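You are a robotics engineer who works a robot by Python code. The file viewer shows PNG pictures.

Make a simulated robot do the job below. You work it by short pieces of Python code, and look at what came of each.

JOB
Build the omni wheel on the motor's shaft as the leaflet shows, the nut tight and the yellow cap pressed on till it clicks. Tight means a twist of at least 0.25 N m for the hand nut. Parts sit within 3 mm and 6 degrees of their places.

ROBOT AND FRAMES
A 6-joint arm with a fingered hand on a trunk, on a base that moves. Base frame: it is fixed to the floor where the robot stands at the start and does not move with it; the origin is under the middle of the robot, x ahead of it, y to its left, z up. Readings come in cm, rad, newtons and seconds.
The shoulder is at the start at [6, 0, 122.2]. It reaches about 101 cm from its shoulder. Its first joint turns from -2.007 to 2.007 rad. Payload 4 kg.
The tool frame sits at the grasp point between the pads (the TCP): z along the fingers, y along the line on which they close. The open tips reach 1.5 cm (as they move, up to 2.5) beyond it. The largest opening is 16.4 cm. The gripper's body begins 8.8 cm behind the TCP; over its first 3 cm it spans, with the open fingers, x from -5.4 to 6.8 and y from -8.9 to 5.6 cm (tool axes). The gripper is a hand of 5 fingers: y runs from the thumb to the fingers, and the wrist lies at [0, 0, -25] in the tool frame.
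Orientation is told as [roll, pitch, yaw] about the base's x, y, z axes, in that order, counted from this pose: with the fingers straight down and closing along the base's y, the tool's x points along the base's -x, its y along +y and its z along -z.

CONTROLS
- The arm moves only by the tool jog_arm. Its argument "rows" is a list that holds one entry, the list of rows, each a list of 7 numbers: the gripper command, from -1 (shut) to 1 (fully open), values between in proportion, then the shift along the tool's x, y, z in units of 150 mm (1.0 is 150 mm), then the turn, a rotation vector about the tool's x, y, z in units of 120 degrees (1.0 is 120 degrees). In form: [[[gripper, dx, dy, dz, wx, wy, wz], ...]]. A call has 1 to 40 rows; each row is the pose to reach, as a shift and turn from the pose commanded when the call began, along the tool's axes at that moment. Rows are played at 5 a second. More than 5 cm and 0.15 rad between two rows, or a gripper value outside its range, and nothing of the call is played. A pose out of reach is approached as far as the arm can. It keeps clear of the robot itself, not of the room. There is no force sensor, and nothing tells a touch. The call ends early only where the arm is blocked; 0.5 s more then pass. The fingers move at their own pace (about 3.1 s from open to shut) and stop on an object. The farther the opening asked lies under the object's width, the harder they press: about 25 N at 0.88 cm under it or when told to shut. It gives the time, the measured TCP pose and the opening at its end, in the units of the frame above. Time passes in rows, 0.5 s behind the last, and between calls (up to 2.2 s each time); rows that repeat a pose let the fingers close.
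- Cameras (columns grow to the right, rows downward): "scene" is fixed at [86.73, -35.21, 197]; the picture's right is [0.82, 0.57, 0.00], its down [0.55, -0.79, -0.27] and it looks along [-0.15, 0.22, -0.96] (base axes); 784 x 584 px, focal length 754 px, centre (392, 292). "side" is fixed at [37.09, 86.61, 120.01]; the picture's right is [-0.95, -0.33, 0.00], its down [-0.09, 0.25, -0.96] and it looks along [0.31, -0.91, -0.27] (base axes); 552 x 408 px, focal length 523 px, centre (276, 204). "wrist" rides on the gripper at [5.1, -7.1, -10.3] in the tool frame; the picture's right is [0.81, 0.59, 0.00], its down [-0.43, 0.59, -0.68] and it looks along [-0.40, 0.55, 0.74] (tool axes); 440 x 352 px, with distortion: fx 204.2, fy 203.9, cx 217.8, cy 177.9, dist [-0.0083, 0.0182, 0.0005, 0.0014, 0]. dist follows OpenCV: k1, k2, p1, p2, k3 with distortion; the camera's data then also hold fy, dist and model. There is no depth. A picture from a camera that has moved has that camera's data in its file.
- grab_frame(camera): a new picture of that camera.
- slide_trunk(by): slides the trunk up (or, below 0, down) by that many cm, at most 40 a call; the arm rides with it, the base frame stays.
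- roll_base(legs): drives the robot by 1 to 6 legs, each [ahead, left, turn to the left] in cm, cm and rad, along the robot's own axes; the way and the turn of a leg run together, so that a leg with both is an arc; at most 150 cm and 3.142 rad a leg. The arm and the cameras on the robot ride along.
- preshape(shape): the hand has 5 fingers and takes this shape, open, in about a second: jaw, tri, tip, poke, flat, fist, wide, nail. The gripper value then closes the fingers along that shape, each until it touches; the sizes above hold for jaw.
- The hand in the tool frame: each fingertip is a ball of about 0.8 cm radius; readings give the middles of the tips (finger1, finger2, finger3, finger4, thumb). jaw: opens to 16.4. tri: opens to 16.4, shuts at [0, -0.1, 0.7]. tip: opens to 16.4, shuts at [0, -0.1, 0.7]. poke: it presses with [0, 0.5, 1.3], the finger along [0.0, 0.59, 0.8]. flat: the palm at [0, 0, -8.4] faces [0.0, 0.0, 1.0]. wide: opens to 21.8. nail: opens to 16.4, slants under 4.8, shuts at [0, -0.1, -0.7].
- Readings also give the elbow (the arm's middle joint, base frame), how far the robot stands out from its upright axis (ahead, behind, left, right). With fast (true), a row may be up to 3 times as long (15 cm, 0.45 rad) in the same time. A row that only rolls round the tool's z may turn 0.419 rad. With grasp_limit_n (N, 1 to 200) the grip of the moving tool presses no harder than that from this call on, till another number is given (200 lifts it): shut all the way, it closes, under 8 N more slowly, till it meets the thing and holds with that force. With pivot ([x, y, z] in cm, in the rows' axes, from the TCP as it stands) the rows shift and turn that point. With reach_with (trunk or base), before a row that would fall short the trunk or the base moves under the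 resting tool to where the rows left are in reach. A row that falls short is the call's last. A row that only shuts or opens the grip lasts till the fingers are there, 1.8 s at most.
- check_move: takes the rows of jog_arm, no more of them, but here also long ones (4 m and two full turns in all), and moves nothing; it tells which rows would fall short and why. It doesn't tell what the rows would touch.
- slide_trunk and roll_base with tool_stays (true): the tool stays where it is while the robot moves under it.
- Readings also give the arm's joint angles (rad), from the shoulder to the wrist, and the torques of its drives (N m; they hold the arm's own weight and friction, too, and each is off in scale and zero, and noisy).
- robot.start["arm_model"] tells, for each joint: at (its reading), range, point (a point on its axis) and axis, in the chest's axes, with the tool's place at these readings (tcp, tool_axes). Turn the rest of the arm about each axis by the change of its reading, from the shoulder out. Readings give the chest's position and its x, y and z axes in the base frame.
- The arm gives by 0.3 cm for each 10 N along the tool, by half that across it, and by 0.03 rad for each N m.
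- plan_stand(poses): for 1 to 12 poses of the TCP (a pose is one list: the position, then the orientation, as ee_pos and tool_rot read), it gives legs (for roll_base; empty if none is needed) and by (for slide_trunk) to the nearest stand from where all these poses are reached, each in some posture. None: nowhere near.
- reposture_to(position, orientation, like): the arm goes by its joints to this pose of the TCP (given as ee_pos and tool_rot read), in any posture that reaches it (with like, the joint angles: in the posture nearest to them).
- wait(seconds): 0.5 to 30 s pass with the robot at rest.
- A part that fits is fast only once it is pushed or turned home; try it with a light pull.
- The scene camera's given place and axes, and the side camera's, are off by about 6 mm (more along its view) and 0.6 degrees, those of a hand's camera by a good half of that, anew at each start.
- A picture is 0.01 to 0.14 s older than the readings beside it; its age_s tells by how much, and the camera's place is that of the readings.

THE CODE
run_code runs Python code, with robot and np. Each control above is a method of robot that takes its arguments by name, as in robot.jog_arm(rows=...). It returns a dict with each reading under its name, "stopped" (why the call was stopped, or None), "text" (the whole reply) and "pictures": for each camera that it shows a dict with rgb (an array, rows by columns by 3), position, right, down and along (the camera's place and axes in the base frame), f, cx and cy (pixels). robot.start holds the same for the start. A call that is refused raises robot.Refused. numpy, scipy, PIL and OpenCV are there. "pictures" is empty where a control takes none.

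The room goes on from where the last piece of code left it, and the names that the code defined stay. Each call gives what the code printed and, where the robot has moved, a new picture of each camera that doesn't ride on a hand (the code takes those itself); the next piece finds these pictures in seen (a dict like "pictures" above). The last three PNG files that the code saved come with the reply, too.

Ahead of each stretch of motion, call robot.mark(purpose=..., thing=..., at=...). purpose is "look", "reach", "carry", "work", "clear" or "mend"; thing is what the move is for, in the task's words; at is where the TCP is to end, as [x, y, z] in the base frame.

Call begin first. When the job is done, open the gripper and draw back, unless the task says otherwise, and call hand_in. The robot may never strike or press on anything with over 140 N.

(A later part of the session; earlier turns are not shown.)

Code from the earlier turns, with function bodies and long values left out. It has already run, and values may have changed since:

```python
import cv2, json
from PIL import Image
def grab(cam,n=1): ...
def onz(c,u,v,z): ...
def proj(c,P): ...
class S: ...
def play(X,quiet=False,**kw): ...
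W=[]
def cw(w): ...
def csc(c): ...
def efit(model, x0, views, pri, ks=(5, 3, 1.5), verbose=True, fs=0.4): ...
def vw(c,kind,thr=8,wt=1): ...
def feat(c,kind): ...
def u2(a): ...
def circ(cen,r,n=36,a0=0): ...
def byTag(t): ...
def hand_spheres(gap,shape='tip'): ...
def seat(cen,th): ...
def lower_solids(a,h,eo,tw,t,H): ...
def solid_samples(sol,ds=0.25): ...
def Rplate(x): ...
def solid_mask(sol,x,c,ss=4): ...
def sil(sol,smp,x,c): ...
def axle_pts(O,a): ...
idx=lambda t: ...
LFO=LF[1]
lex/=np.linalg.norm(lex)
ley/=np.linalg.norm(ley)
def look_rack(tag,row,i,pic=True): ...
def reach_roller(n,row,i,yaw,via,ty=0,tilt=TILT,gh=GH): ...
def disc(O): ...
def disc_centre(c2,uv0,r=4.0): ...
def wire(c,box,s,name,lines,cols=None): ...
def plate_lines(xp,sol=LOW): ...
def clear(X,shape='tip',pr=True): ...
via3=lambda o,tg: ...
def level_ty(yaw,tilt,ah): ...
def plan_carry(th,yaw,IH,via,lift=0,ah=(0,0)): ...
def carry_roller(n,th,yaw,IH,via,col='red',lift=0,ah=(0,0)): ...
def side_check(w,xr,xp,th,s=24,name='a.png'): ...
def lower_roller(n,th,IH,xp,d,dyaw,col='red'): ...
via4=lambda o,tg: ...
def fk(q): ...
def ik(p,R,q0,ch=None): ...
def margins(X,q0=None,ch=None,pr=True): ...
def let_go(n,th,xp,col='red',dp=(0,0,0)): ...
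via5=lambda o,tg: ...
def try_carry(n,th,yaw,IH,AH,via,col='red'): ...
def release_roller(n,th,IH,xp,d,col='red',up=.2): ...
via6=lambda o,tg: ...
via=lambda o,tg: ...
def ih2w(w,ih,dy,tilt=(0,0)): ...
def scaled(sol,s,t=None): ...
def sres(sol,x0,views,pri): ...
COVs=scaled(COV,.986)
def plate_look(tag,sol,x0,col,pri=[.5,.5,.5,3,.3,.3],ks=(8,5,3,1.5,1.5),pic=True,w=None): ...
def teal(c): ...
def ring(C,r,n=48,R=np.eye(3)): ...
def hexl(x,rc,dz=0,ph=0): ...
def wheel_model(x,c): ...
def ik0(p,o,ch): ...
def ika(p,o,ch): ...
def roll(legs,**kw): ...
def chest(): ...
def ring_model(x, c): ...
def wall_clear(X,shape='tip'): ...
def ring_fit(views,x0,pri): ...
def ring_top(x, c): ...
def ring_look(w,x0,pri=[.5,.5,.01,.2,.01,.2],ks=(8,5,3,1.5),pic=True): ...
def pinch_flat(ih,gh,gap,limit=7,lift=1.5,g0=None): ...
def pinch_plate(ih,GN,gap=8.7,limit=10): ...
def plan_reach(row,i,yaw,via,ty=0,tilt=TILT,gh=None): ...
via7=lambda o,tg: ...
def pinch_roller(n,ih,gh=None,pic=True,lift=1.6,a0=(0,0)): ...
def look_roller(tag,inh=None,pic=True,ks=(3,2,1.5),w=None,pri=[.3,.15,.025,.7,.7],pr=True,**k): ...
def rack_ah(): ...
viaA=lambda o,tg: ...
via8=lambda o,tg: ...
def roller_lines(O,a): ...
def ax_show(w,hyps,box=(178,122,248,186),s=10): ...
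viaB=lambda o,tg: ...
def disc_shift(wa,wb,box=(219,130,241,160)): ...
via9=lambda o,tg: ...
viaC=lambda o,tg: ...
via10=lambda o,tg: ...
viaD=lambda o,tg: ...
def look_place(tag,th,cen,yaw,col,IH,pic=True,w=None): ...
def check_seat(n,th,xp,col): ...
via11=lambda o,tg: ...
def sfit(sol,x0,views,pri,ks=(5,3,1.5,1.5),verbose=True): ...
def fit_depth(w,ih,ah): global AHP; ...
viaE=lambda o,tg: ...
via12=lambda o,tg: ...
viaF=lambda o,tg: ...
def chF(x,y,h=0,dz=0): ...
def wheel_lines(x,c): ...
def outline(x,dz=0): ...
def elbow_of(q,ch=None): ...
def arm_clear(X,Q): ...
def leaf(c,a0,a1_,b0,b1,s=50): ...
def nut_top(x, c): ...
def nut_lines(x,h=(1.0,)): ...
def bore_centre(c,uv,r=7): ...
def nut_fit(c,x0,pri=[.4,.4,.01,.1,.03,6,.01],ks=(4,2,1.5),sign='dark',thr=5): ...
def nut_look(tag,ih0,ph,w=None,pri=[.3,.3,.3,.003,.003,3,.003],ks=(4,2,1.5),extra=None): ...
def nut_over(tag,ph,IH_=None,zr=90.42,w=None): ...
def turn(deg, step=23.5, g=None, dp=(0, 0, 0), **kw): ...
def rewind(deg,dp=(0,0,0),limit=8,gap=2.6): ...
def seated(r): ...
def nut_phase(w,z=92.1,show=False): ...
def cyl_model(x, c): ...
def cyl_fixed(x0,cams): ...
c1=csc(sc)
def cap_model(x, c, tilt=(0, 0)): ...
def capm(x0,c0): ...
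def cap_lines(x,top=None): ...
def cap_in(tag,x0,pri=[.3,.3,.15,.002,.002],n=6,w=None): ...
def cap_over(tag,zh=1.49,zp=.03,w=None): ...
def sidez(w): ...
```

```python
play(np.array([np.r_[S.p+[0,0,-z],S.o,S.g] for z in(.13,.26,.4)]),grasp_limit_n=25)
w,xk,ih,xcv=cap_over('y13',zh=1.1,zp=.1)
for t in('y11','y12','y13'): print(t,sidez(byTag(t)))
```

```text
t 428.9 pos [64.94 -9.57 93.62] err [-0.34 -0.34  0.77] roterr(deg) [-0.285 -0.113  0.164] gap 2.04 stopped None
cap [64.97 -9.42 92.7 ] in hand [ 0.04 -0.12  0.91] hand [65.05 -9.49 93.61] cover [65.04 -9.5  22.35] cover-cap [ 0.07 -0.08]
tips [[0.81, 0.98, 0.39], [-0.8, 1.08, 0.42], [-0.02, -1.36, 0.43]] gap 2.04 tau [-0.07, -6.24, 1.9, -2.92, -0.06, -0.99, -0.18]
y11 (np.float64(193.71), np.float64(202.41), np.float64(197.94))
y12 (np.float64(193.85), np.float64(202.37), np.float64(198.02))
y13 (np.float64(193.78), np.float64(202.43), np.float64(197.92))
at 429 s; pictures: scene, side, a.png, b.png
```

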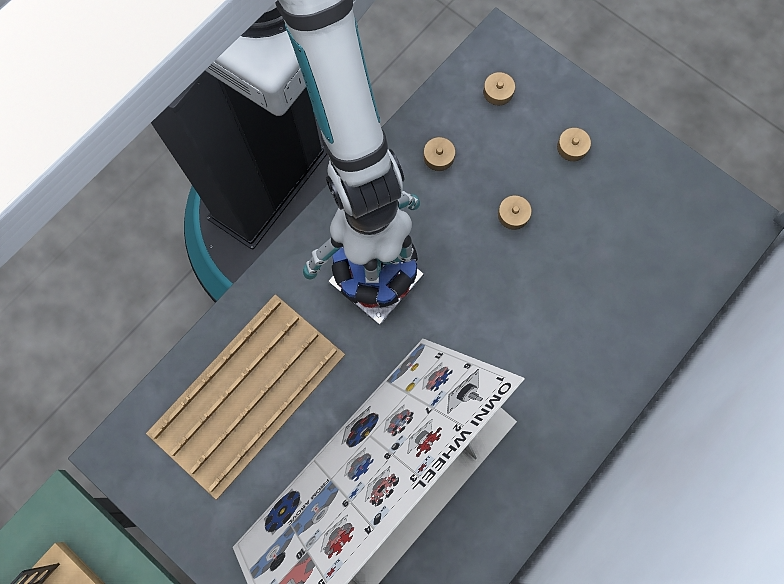

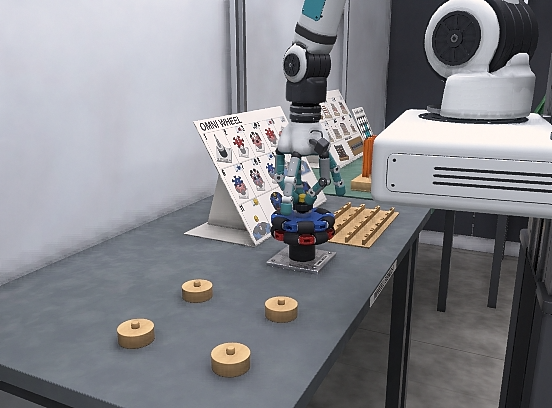

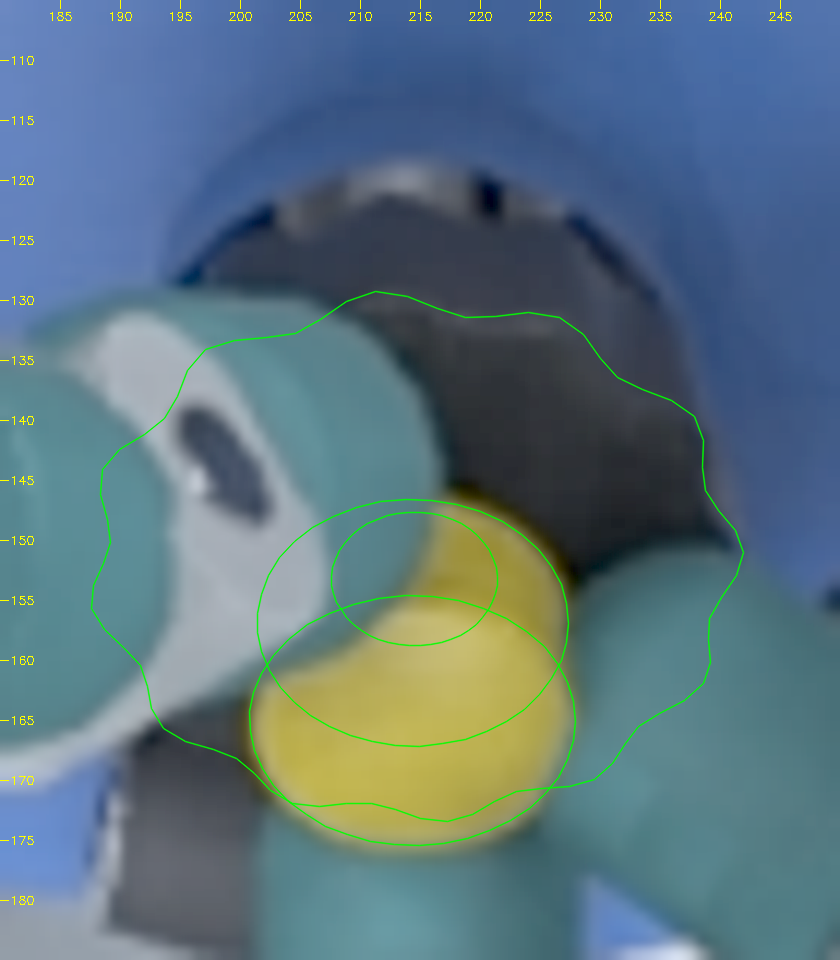

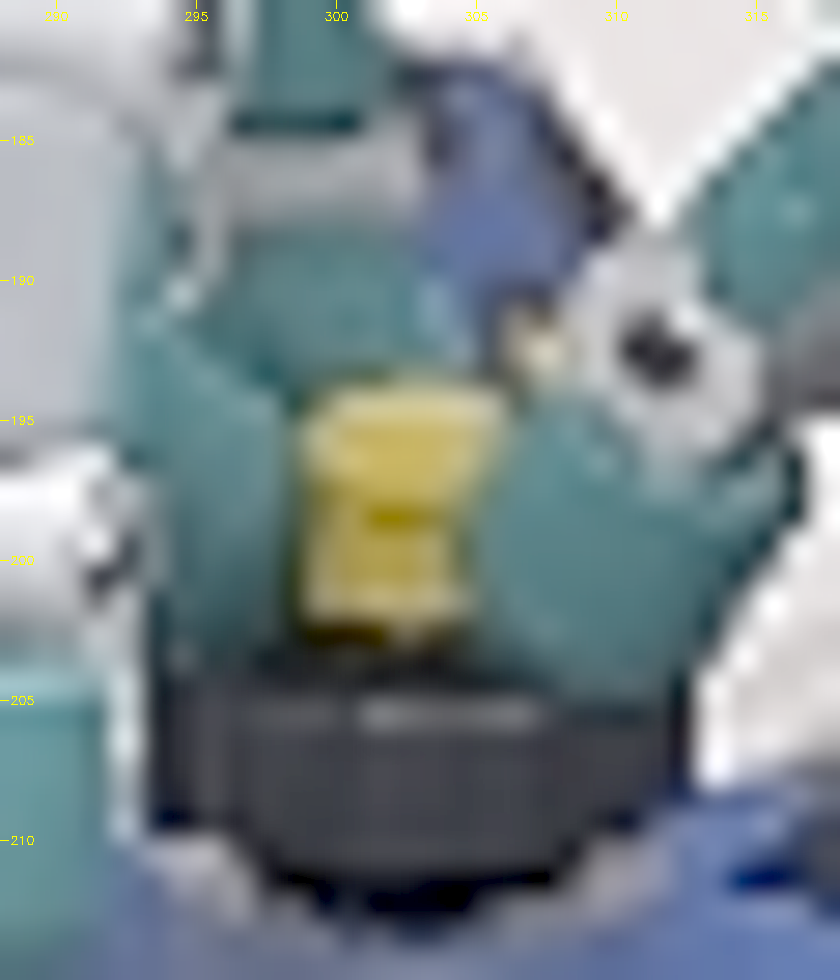

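```python
play(np.array([np.r_[S.p[:2],z,S.o,S.g] for z in(93.3,93.7,93.9,94.05,94.15)]),grasp_limit_n=8)
w,xk,ih,xcv=cap_over('y14',zh=1.25,zp=.15)
for t in('y12','y13','y14'): print(t,sidez(byTag(t)))
```

```text
t 430.1 pos [65.14 -9.45 94.06] err [-0.14 -0.22 -0.09] roterr(deg) [-0.153  0.083  0.107] gap 1.91 stopped None
cap [65.12 -9.38 92.69] in hand [ 0.02 -0.17  1.28] hand [65.25 -9.44 93.97] cover [65.19 -9.46 22.28] cover-cap [ 0.07 -0.08]
tips [[0.88, 1.22, 0.45], [-0.95, 1.23, 0.47], [0.0, -1.52, 0.45]] gap 1.91 tau [-1.16, -13.36, 2.23, -5.54, 0.14, -0.33, -0.06]
y12 (np.float64(193.85), np.float64(202.37), np.float64(198.02))
y13 (np.float64(193.78), np.float64(202.43), np.float64(197.92))
y14 (np.float64(193.81), np.float64(202.41), np.float64(197.98))
at 430 s; pictures: scene, side, a.png, b.png
```

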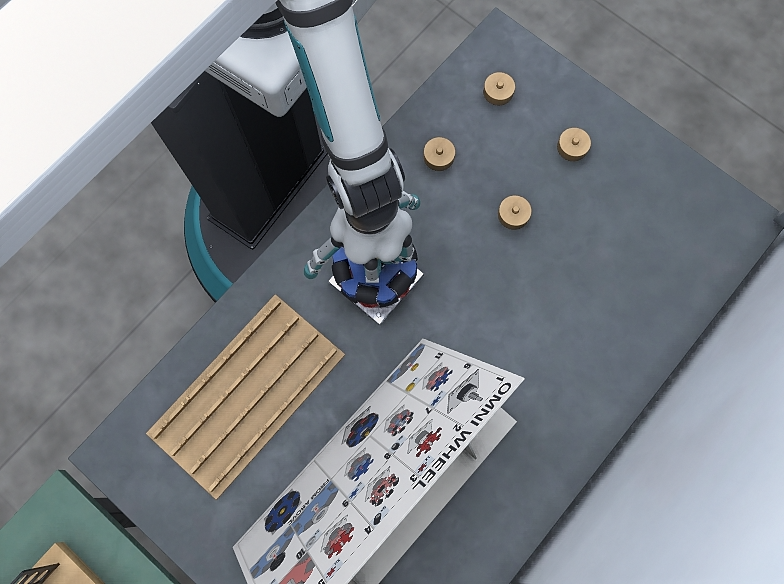

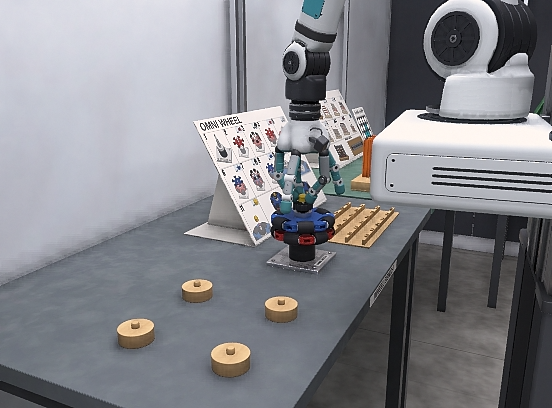

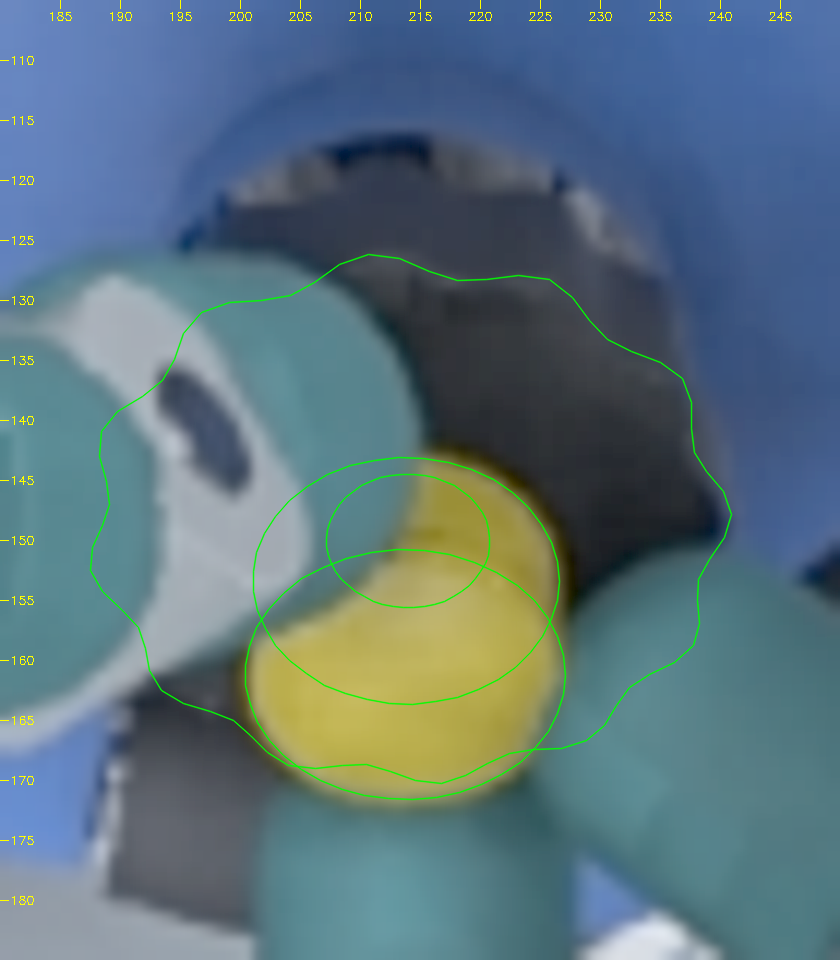

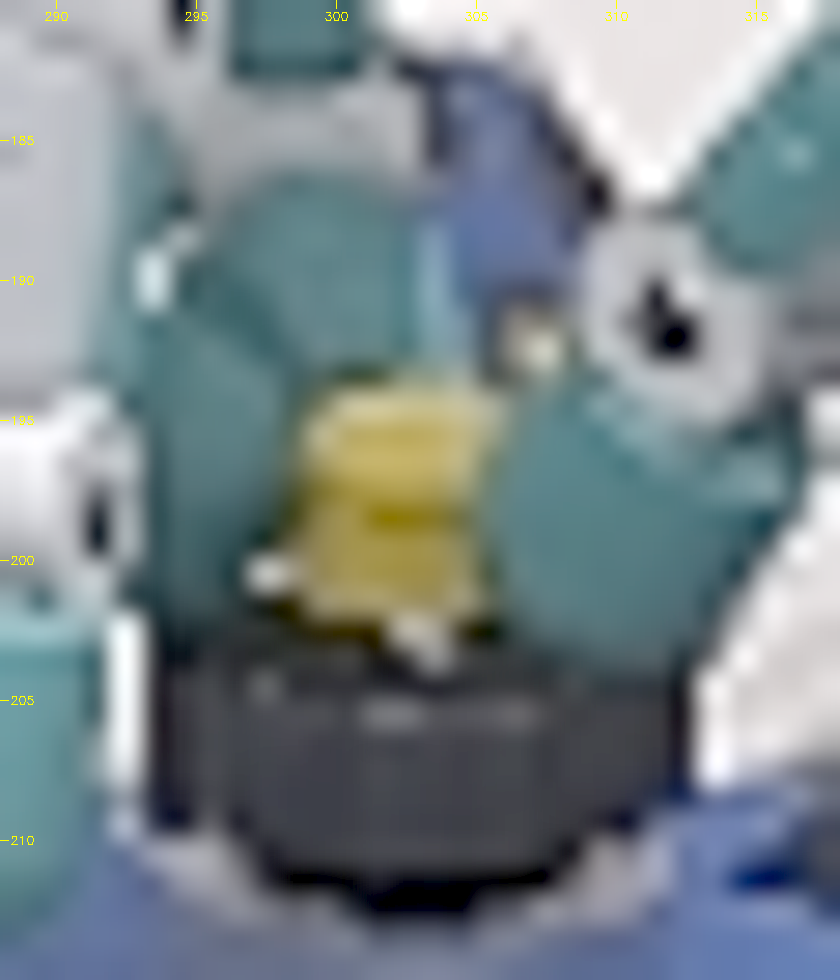

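```python
play(np.array([np.r_[S.p[:2],z,S.o,S.g] for z in(94.3,94.45)]))
w,xk,ih,xcv=cap_over('y15',zh=1.45,zp=.15)
for t in('y13','y14','y15'): print(t,sidez(byTag(t)))
```

```text
t 430.8 pos [65.08 -9.46 94.28] err [-0.2  -0.23 -0.17] roterr(deg) [-0.153  0.083  0.107] gap 1.88 stopped None
cap [65.06 -9.38 92.74] in hand [ 0.02 -0.2   1.56] hand [65.22 -9.45 94.3 ] cover [65.15 -9.48 22.34] cover-cap [ 0.09 -0.1 ]
tips [[0.94, 1.08, 0.53], [-0.97, 1.16, 0.6], [-0.04, -1.5, 0.61]] gap 1.88 tau [-0.62, -14.85, 1.57, -5.95, 0.12, -0.08, -0.06]
y13 (np.float64(193.78), np.float64(202.43), np.float64(197.92))
y14 (np.float64(193.81), np.float64(202.41), np.float64(197.98))
y15 (np.float64(193.79), np.float64(202.52), np.float64(198.14))
at 431 s; pictures: scene, side, a.png, b.png
```

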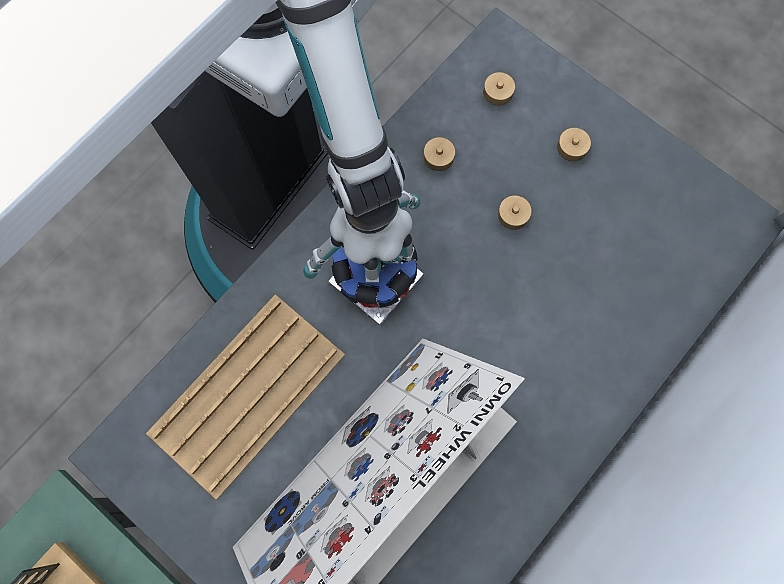

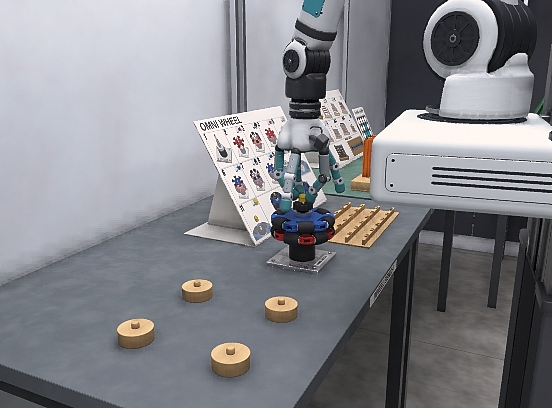

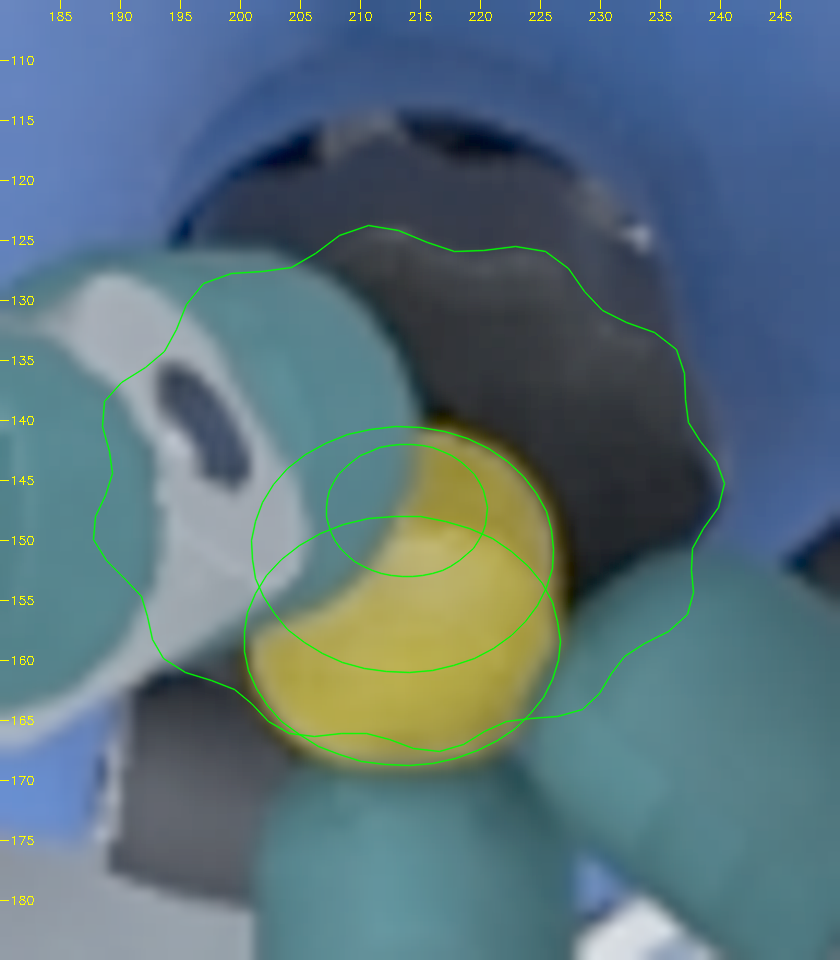

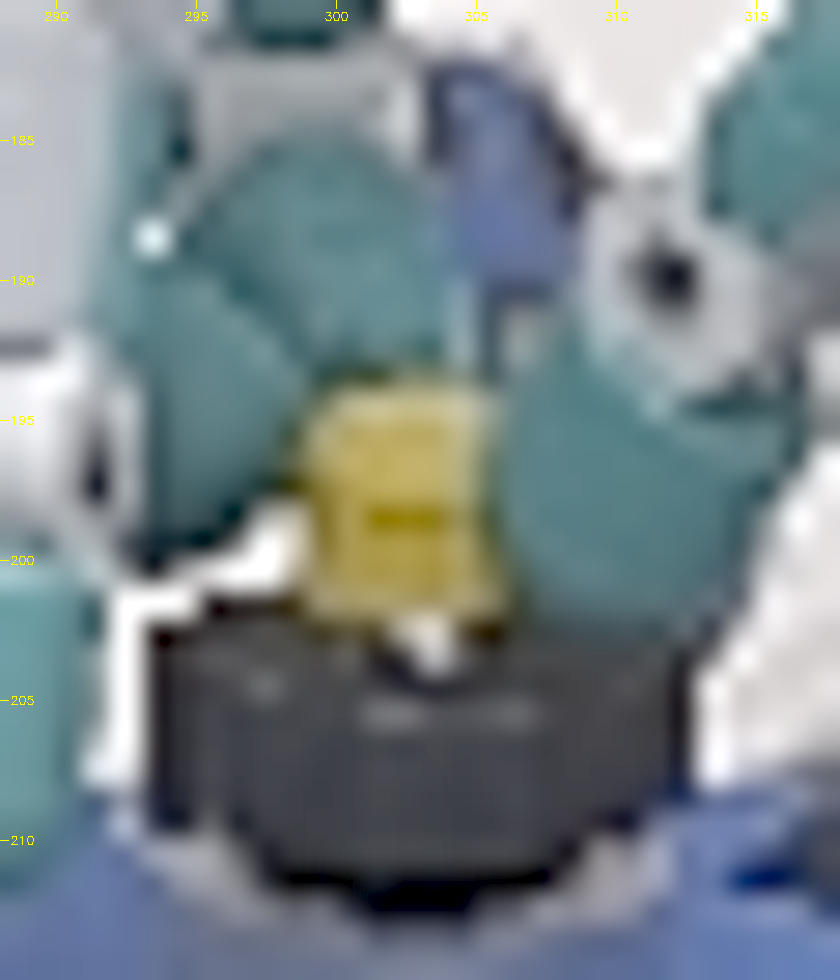

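```python
print(LFO,lex,ley)
best=[]
cen=LFO+lex*21+ley*5
for i,w_ in enumerate(W):
    try: c_=cw(w_)
    except Exception as e: continue
    for name,(a,b) in dict(p11=(4,5),mid=(14,5),p13=(24,5),p14=(36,5)).items():
        P=LFO+lex*a+ley*b; q=P-c_['position']
        if q@c_['along']>0:
            uv=proj(c_,P)
            if 20<uv[0]<420 and 10<uv[1]<270:
                n=np.cross(lex,ley); best.append((name,round(204/np.linalg.norm(q)*abs(n@q/np.linalg.norm(q))**.5,1),w_['tag'],uv.round().tolist()))
for nme in('p11','mid','p13','p14'):
    print(sorted([b for b in best if b[0]==nme],key=lambda b:-b[1])[:6])
import glob,os
print(sorted(glob.glob('*.png'))[:80])
```

```text
[ 76.872 -13.56   80.224] [-0.138 -0.99   0.   ] [ 0.497 -0.069  0.865]
[('p11', np.float64(9.1), 'r9g', [48.0, 118.0]), ('p11', np.float64(8.8), 'r9e', [52.0, 107.0]), ('p11', np.float64(8.2), 'r6g', [78.0, 204.0]), ('p11', np.float64(8.0), 'r6e', [82.0, 189.0]), ('p11', np.float64(8.0), 'r9s', [74.0, 102.0]), ('p11', np.float64(7.9), 'p28', [39.0, 111.0])]
[('mid', np.float64(6.4), 'r11f', [73.0, 187.0]), ('mid', np.float64(6.4), 'r11g', [73.0, 191.0]), ('mid', np.float64(6.3), 'r11e', [77.0, 181.0]), ('mid', np.float64(6.1), 'r11s', [86.0, 176.0]), ('mid', np.float64(5.8), 'b4', [35.0, 143.0]), ('mid', np.float64(5.7), 'r2f', [127.0, 235.0])]
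[('p13', np.float64(7.7), 'r11c', [141.0, 229.0]), ('p13', np.float64(7.5), 'r8a', [415.0, 112.0]), ('p13', np.float64(7.3), 'r11a', [147.0, 220.0]), ('p13', np.float64(6.7), 'r10c', [172.0, 236.0]), ('p13', np.float64(6.4), 'r6c', [84.0, 259.0]), ('p13', np.float64(6.4), 'r10a', [179.0, 228.0])]
[('p14', np.float64(9.3), 'r10c', [59.0, 210.0]), ('p14', np.float64(8.9), 'r10a', [79.0, 202.0]), ('p14', np.float64(8.4), 'r9c', [118.0, 222.0]), ('p14', np.float64(8.0), 'r9a', [126.0, 214.0]), ('p14', np.float64(6.8), 'r1d', [61.0, 253.0]), ('p14', np.float64(6.7), 'r1a', [70.0, 245.0])]
['a.png', 'b.png', 'c.png', 's.png']
at 431 s; pictures: none, as the robot has not moved
```

```python
def rect(c_,a0=0,a1_=42.1,b0=0,b1=14,s=26):
    A,B=np.meshgrid(np.arange(a0,a1_,1/s),np.arange(b1,b0,-1/s)); P=LFO+A[...,None]*lex+B[...,None]*ley
    uv=proj(c_,P.reshape(-1,3)).reshape(*A.shape,2).astype(np.float32)-.5
    return cv2.remap(c_['rgb'],uv[...,0],uv[...,1],cv2.INTER_CUBIC)
Image.fromarray(np.vstack([rect(cw(byTag(t)),b1=11) for t in('r10c','r9c','r11c','r9g')])).save('a.png')
Image.fromarray(rect(csc(grab('scene',6)),b1=30)).save('b.png')
```

```text
at 431 s; pictures: a.png, b.png
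```

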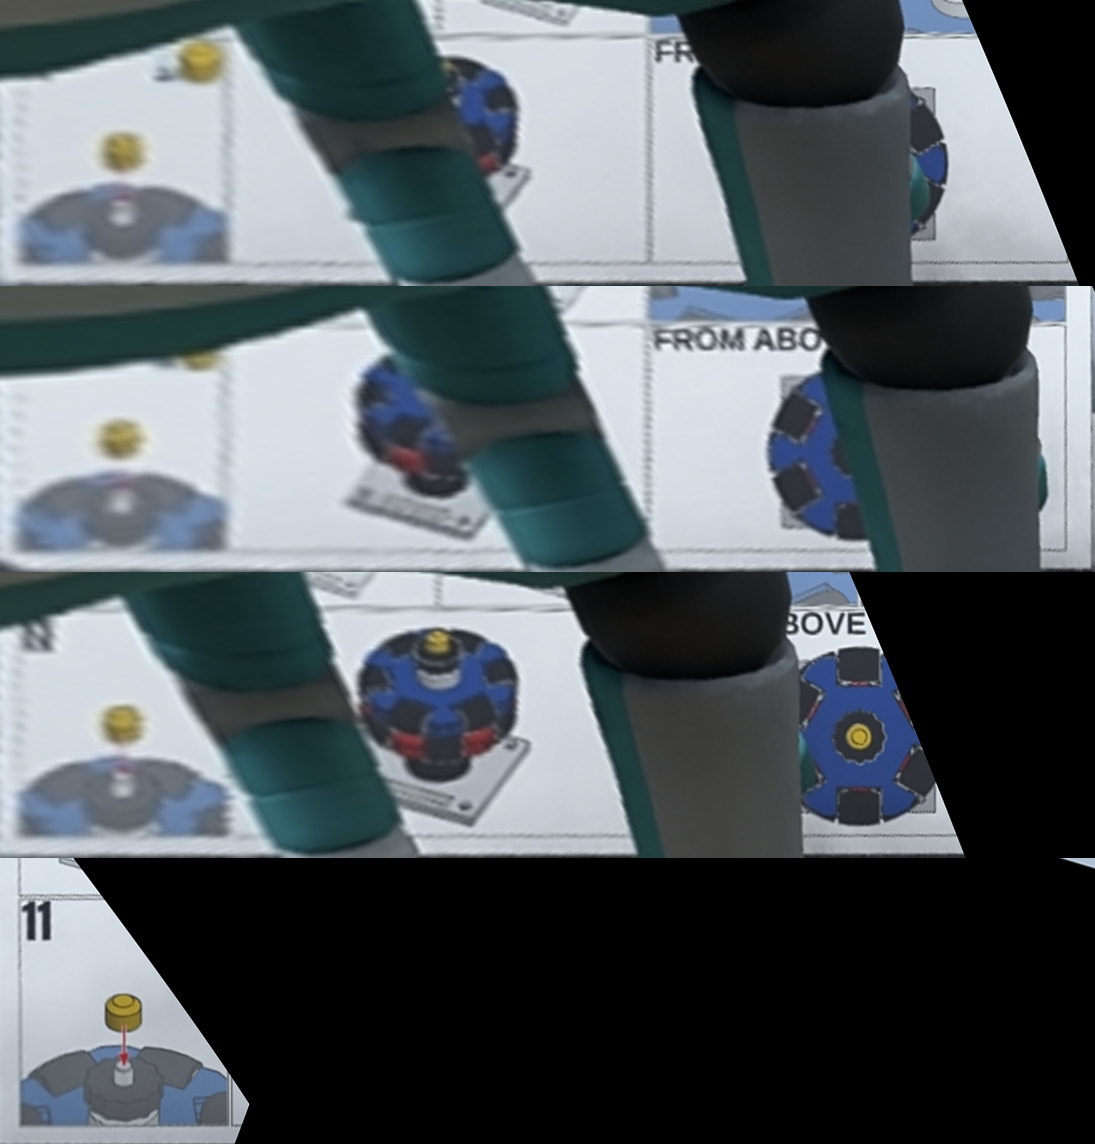

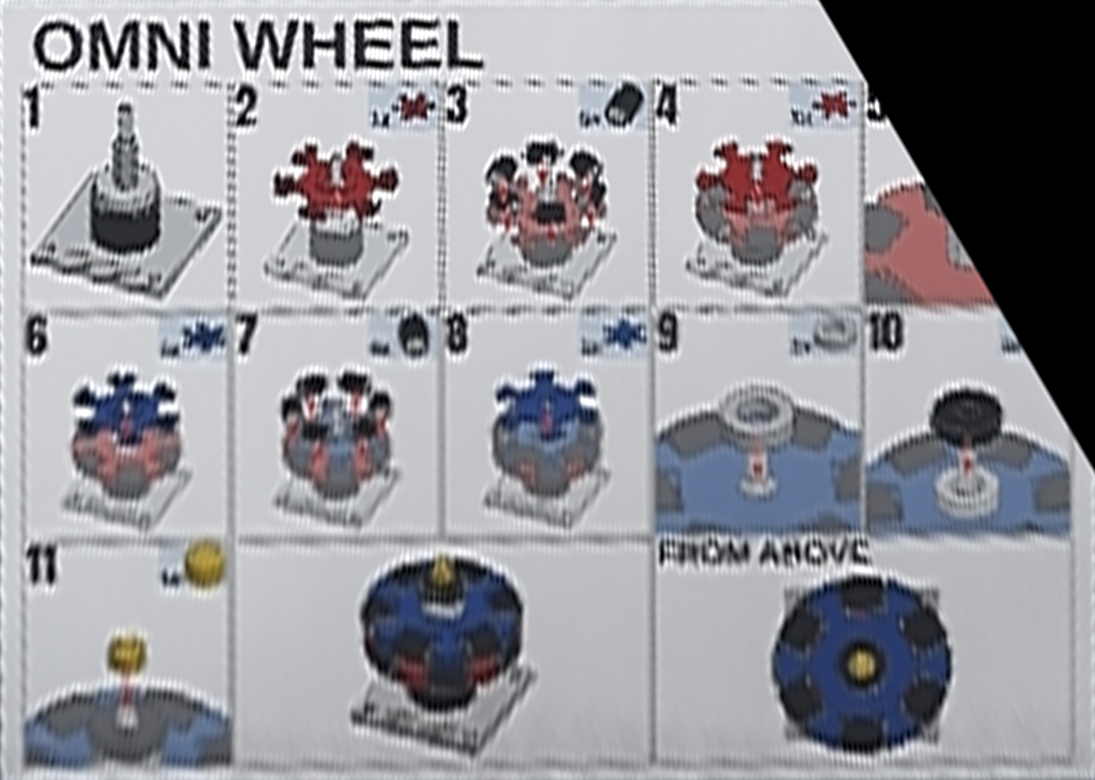

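```python
ims=[rect(cw(byTag(t)),14.8,18.8,5.8,9.4,120) for t in('r11c','r11a')]
ims=[(255*(i/255.)**.6).astype(np.uint8) for i in ims]
a=np.hstack(ims); a=np.ascontiguousarray(a)
for y in range(0,a.shape[0],20): cv2.line(a,(0,y),(10,y),(255,0,0),1); cv2.putText(a,str(y),(12,y+4),0,.35,(255,0,0),1)
Image.fromarray(a).save('a.png')
b=rect(cw(byTag('r9g')),2.3,7.3,0.5,6.2,150); b=np.ascontiguousarray((255*(b/255.)**.6).astype(np.uint8))
for y in range(0,b.shape[0],20): cv2.line(b,(0,y),(10,y),(255,0,0),1); cv2.putText(b,str(y),(12,y+4),0,.35,(255,0,0),1)
Image.fromarray(b).save('b.png')
```

```text
at 431 s; pictures: a.png, b.png
```

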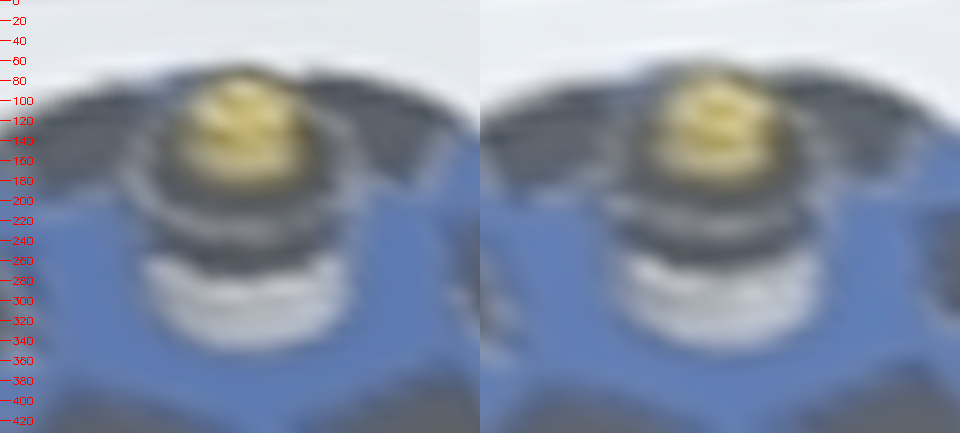

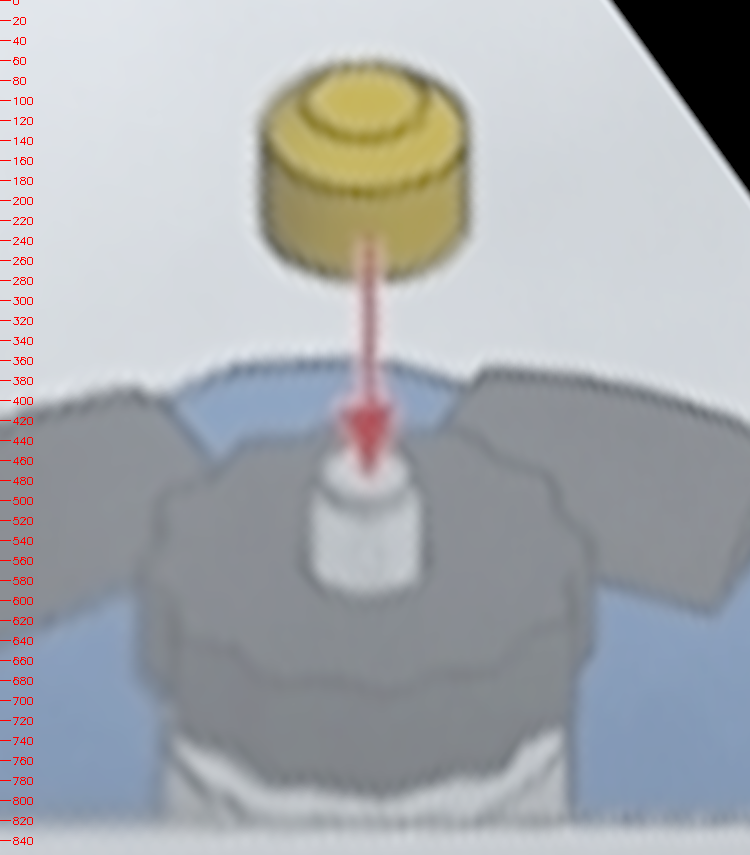

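```python
play(np.array([np.r_[65.24,-9.23,94.7,S.o,S.g]])); print(S.r['fingertips'],S.r['joint torques'])
w,xk,ih,xcv=cap_over('y16',zh=1.9,zp=.15); print(sidez(w))
```

```text
t 431.4 pos [65.12 -9.55 94.75] err [-0.12 -0.32  0.05] roterr(deg) [-0.118  0.01   0.049] gap 1.72 stopped None
[[9.02, -2.89, 0.46], [0.74, 0.93, 0.47], [-0.78, 0.91, 0.37], [-8.85, -2.91, 0.51], [0.0, -1.07, 0.45]] [-0.51, -12.83, 1.35, -5.26, 0.01, -0.23, -0.1]
cap [65.02 -9.5  92.7 ] in hand [ 0.04 -0.2   2.1 ] hand [65.16 -9.58 94.81] cover [65.14 -9.59 22.35] cover-cap [ 0.11 -0.09]
tips [[0.74, 0.93, 0.47], [-0.78, 0.91, 0.37], [0.0, -1.07, 0.45]] gap 1.72 tau [-0.51, -12.83, 1.35, -5.26, 0.01, -0.23, -0.1]
(np.float64(195.4), np.float64(202.58), np.float64(199.02))
at 431 s; pictures: scene, side, a.png, b.png
```

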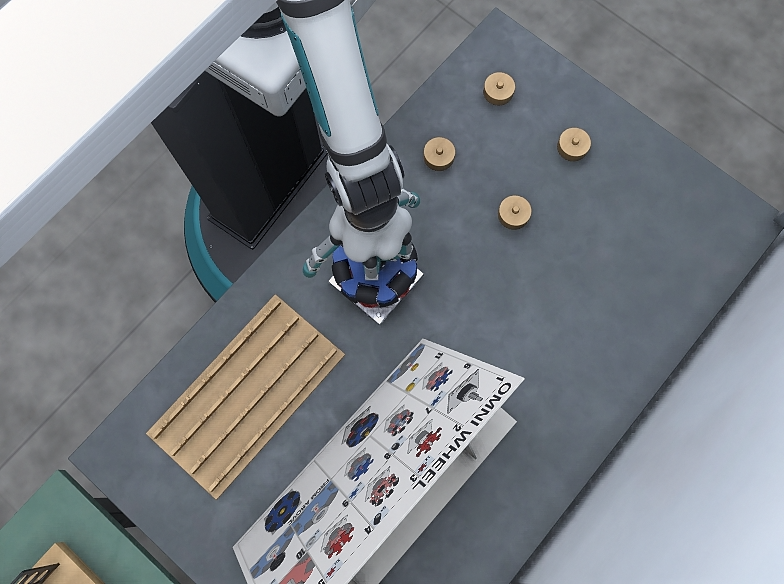

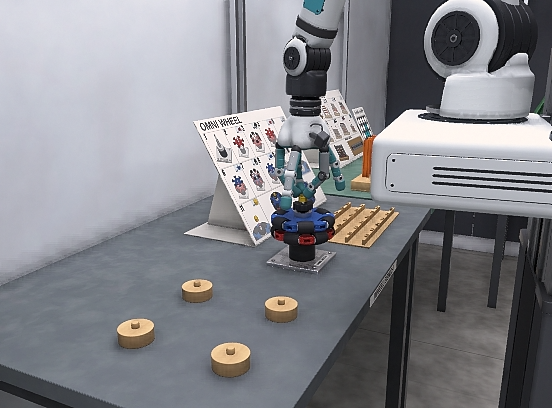

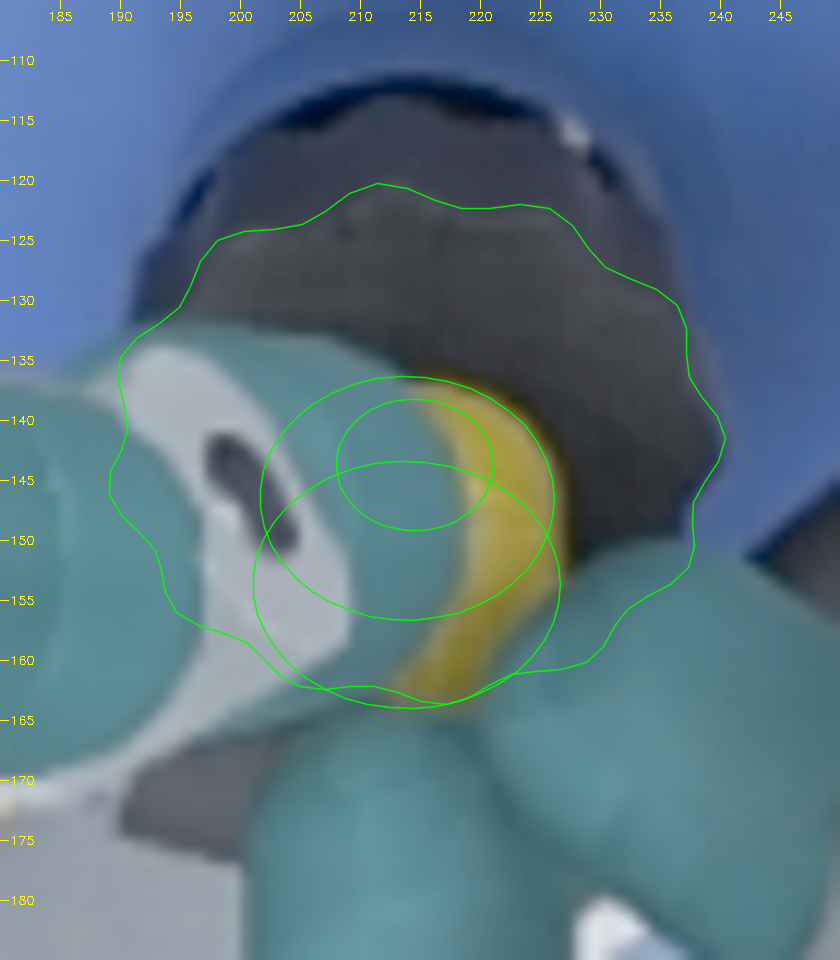

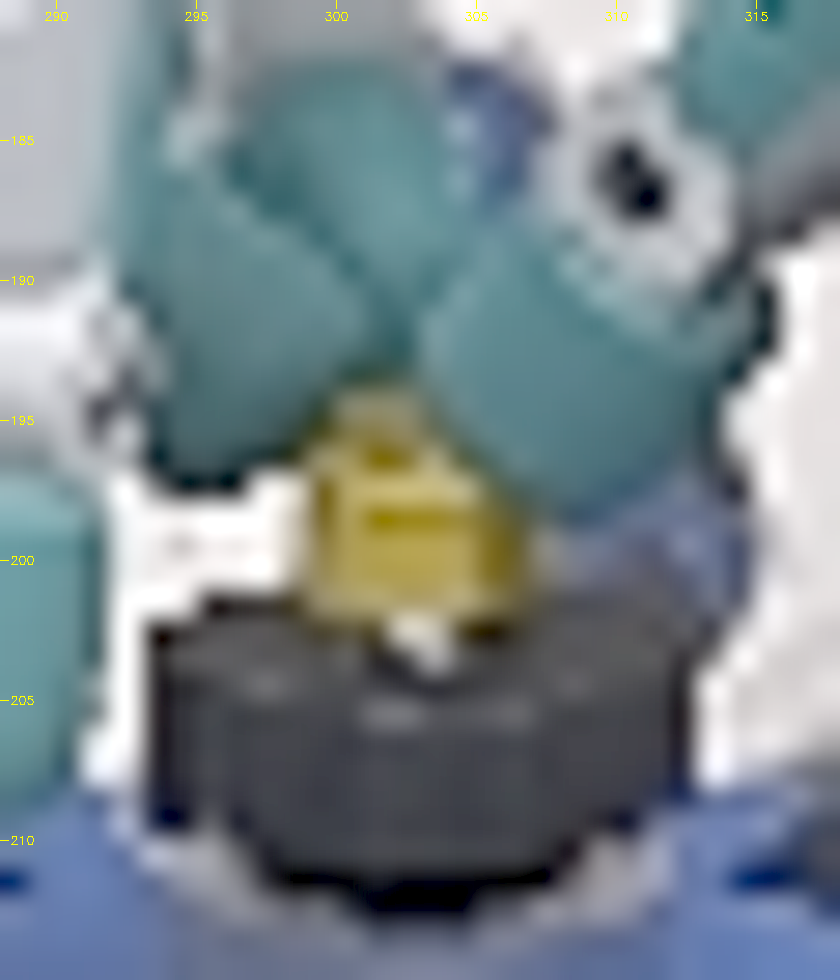

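```python
play(np.array([np.r_[65.24,-9.21,z,S.o,S.g] for z in(94.65,94.5,94.3,94.1,93.9,93.7,93.5)]),grasp_limit_n=25)
w,xk,ih,xcv=cap_over('y17',zh=1.7,zp=.15); print(sidez(w))
```

```text
t 433.0 pos [65.09 -9.51 94.46] err [-0.15 -0.3   0.96] roterr(deg) [-0.29  -0.294  0.107] gap 1.66 stopped None
cap [65.04 -9.57 92.31] in hand [-0.06 -0.06  2.19] hand [65.07 -9.51 94.5 ] cover [65.04 -9.49 22.39] cover-cap [0.   0.08]
tips [[0.75, 0.97, 0.4], [-0.74, 0.91, 0.41], [0.03, -1.03, 0.32]] gap 1.66 tau [-1.22, -2.12, 1.86, 0.1, -0.01, -0.65, 0.01]
(np.float64(195.19), np.float64(202.47), np.float64(198.9))
at 433 s; pictures: scene, side, a.png, b.png
```

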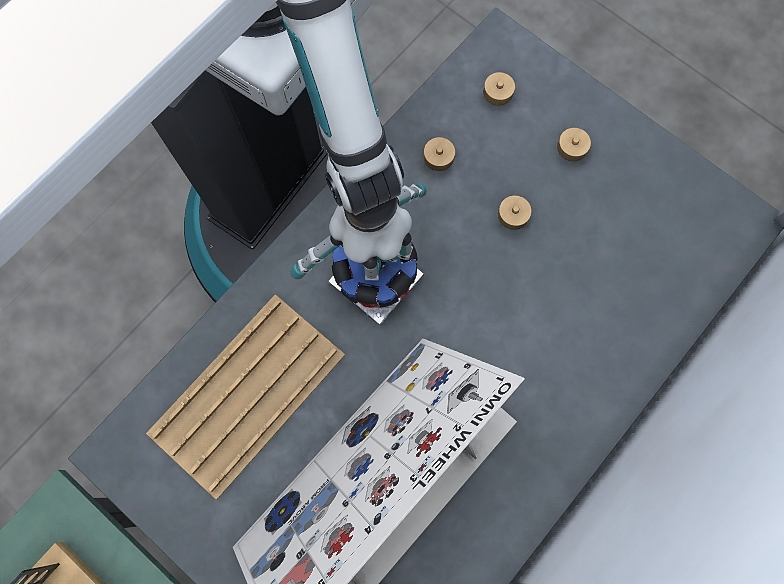

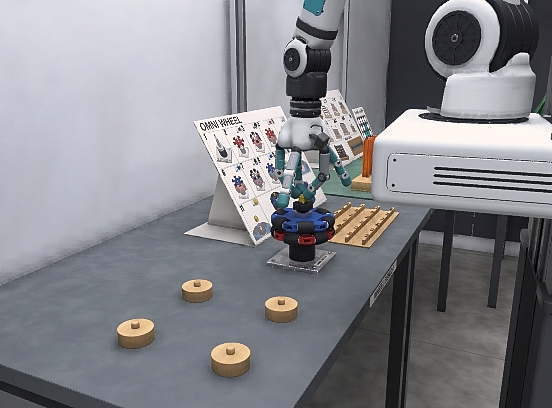

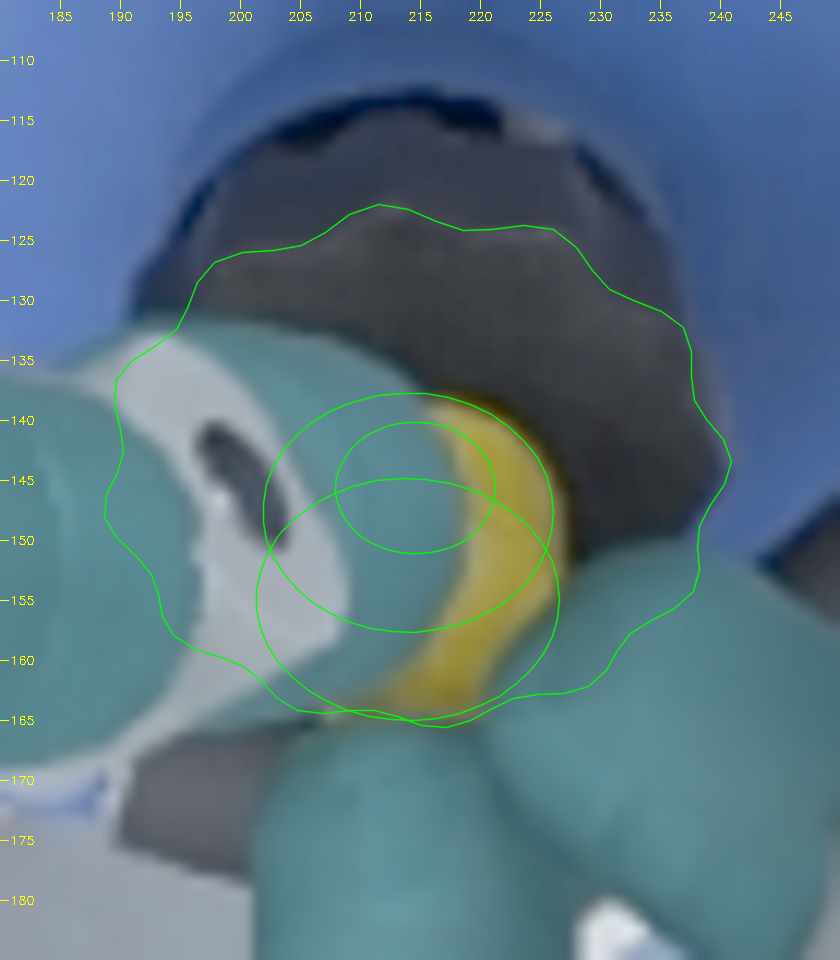

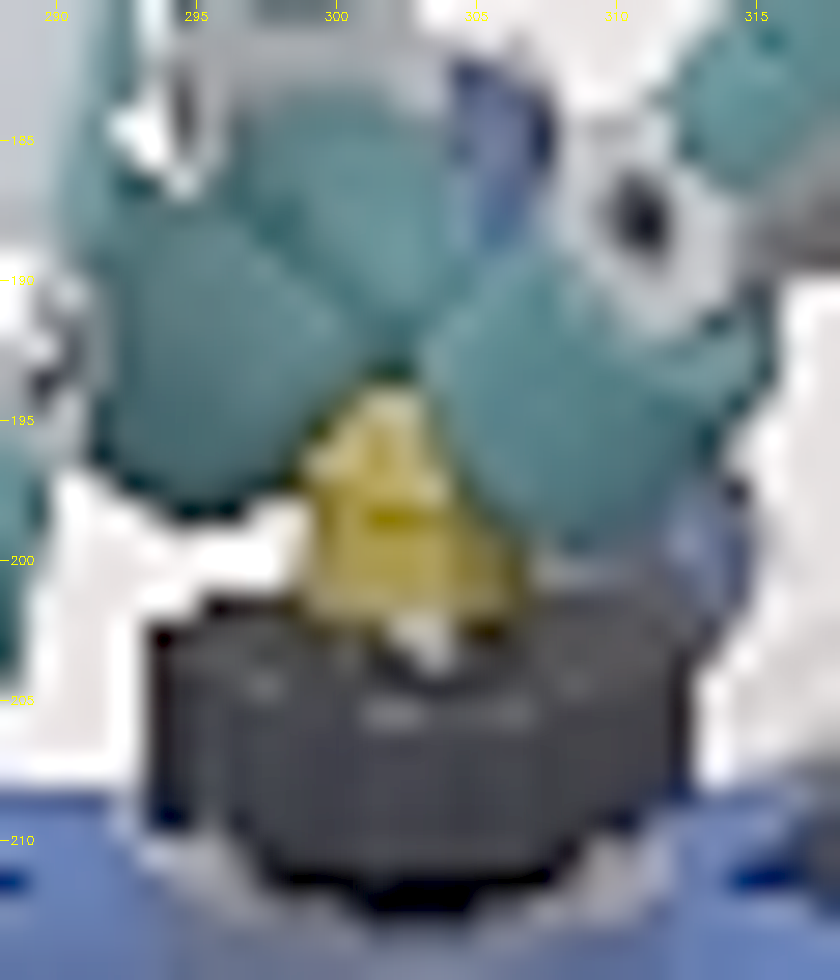

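```python
# 1) my wheel: joint fit of nut top edge and cap's lower edge on one axis
for t in('y12','y14','y15','y16','y17'):
    w_=byTag(t); c_=cw(w_)
    xcv,pp=sfit(COVs,[65.05,-9.55,89.45,22.4,0,0],[vw(c_,'blue')],[.5,.5,.03,3,.03,.03],ks=(4,2,1.5,1.5),verbose=False)
    v=(c_['position']-xcv[:3])[:2]; az=np.degrees(np.arctan2(v[1],v[0]))
    th=np.arange(72)*5.+9.8; da=(th-az+180)%360-180
    out=[]
    for sel in ((da>-40)&(da<15),(da>-15)&(da<45)):
        def mn(x,c): 
            P,T,N=nut_top(np.array([*xcv[:2],x[0],1.9,.075,9.8,.5]),c); return P[sel],T[sel],N[sel]
        F=c_['rgb'][...,0].astype(np.float32)+c_['rgb'][...,1]-1.3*c_['rgb'][...,2]
        xz,E=efit(mn,[92.15],[(c_,F,1.0,1)],[.5],ks=(2.5,2),verbose=False); out.append((round(xz[0],2),int(E[0][2].sum())))
    th2=np.arange(72)*5.; da2=(th2-az+180)%360-180; res=[]
    for sel2 in ((da2>-50)&(da2<-12),(da2>12)&(da2<50)):
        def mc(x,c):
            P,T,N=circ([*xcv[:2],x[0]],.905,72); return P[sel2],T[sel2],N[sel2]
        xz2,E=efit(mc,[92.5],[vw(c_,'yellow',12)],[.5],ks=(2.5,2),verbose=False); res.append((round(xz2[0],2),int(E[0][2].sum())))
    print(t,'nut top',out,'cap bottom',res)
# 2) leaflet: all frames that show the finished wheel's cap
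Pc=LFO+lex*16.85+ley*8.35; cand=[]
for w_ in W:
    c_=cw(w_); q=Pc-c_['position']
    if q@c_['along']<=0: continue
    uv=proj(c_,Pc)
    if 8<uv[0]<432 and 8<uv[1]<344:
        R_=rect(c_,15.85,17.85,7.4,9.3,10).astype(float); yl=((R_[...,0]+R_[...,1])/2-R_[...,2]).max()
        teal=((R_[...,1]-R_[...,0])>25).mean()
        if yl>35 and teal<.02:
            j=np.stack([proj(c_,Pc+lex*.1)-uv,proj(c_,Pc+ley*.1)-uv])*10
            cand.append((round(np.linalg.norm(j[1]),1),round(np.linalg.norm(j[0]),1),w_['tag']))
cand.sort(reverse=True); print(cand[:20])
ims=[rect(cw(byTag(t[2])),12.5,21.2,1,9.6,40) for t in cand[:6]]
Image.fromarray((255*(np.vstack([np.hstack(ims[:3]),np.hstack(ims[3:6])])/255.)**.7).astype(np.uint8)).save('a.png')
print([onz(c1,u,v,80.5).round(2) for u,v in((328.5,282),(379,324),(423.5,274))])
```

```text
y12 nut top [(np.float64(92.05), 11), (np.float64(92.05), 8)] cap bottom [(np.float64(92.51), 8), (np.float64(92.5), 0)]
y14 nut top [(np.float64(92.04), 11), (np.float64(92.04), 8)] cap bottom [(np.float64(92.52), 8), (np.float64(92.5), 0)]
y15 nut top [(np.float64(92.11), 11), (np.float64(92.08), 10)] cap bottom [(np.float64(92.55), 8), (np.float64(92.5), 0)]
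y16 nut top [(np.float64(92.11), 11), (np.float64(92.1), 12)] cap bottom [(np.float64(92.55), 8), (np.float64(92.5), 0)]
y17 nut top [(np.float64(92.06), 11), (np.float64(92.05), 12)] cap bottom [(np.float64(92.48), 8), (np.float64(92.5), 0)]
[(np.float64(11.1), np.float64(3.3), 'r3g'), (np.float64(11.0), np.float64(4.8), 'n141'), (np.float64(10.7), np.float64(3.2), 'r3f'), (np.float64(10.4), np.float64(3.3), 'r3e'), (np.float64(8.4), np.float64(10.9), 'r11g'), (np.float64(8.3), np.float64(10.8), 'r11f'), (np.float64(8.3), np.float64(5.9), 'r11c'), (np.float64(8.1), np.float64(10.4), 'r11e'), (np.float64(7.7), np.float64(9.5), 'r11s'), (np.float64(7.7), np.float64(5.5), 'r11a'), (np.float64(6.6), np.float64(4.8), 'k7'), (np.float64(6.5), np.float64(4.8), 'v7'), (np.float64(6.5), np.float64(4.8), 'k6'), (np.float64(6.5), np.float64(4.2), 'n130'), (np.float64(6.3), np.float64(4.5), 'n8'), (np.float64(6.3), np.float64(3.9), 'r1a'), (np.float64(6.2), np.float64(4.7), 'k8'), (np.float64(6.0), np.float64(4.6), 'k5'), (np.float64(5.8), np.float64(4.5), 'v8'), (np.float64(5.8), np.float64(4.5), 'v6')]
[array([ 59.2 , -14.51,  80.5 ]), array([ 69.81, -15.61,  80.5 ]), array([71.04, -4.82, 80.5 ])]
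at 433 s; pictures: a.png
```

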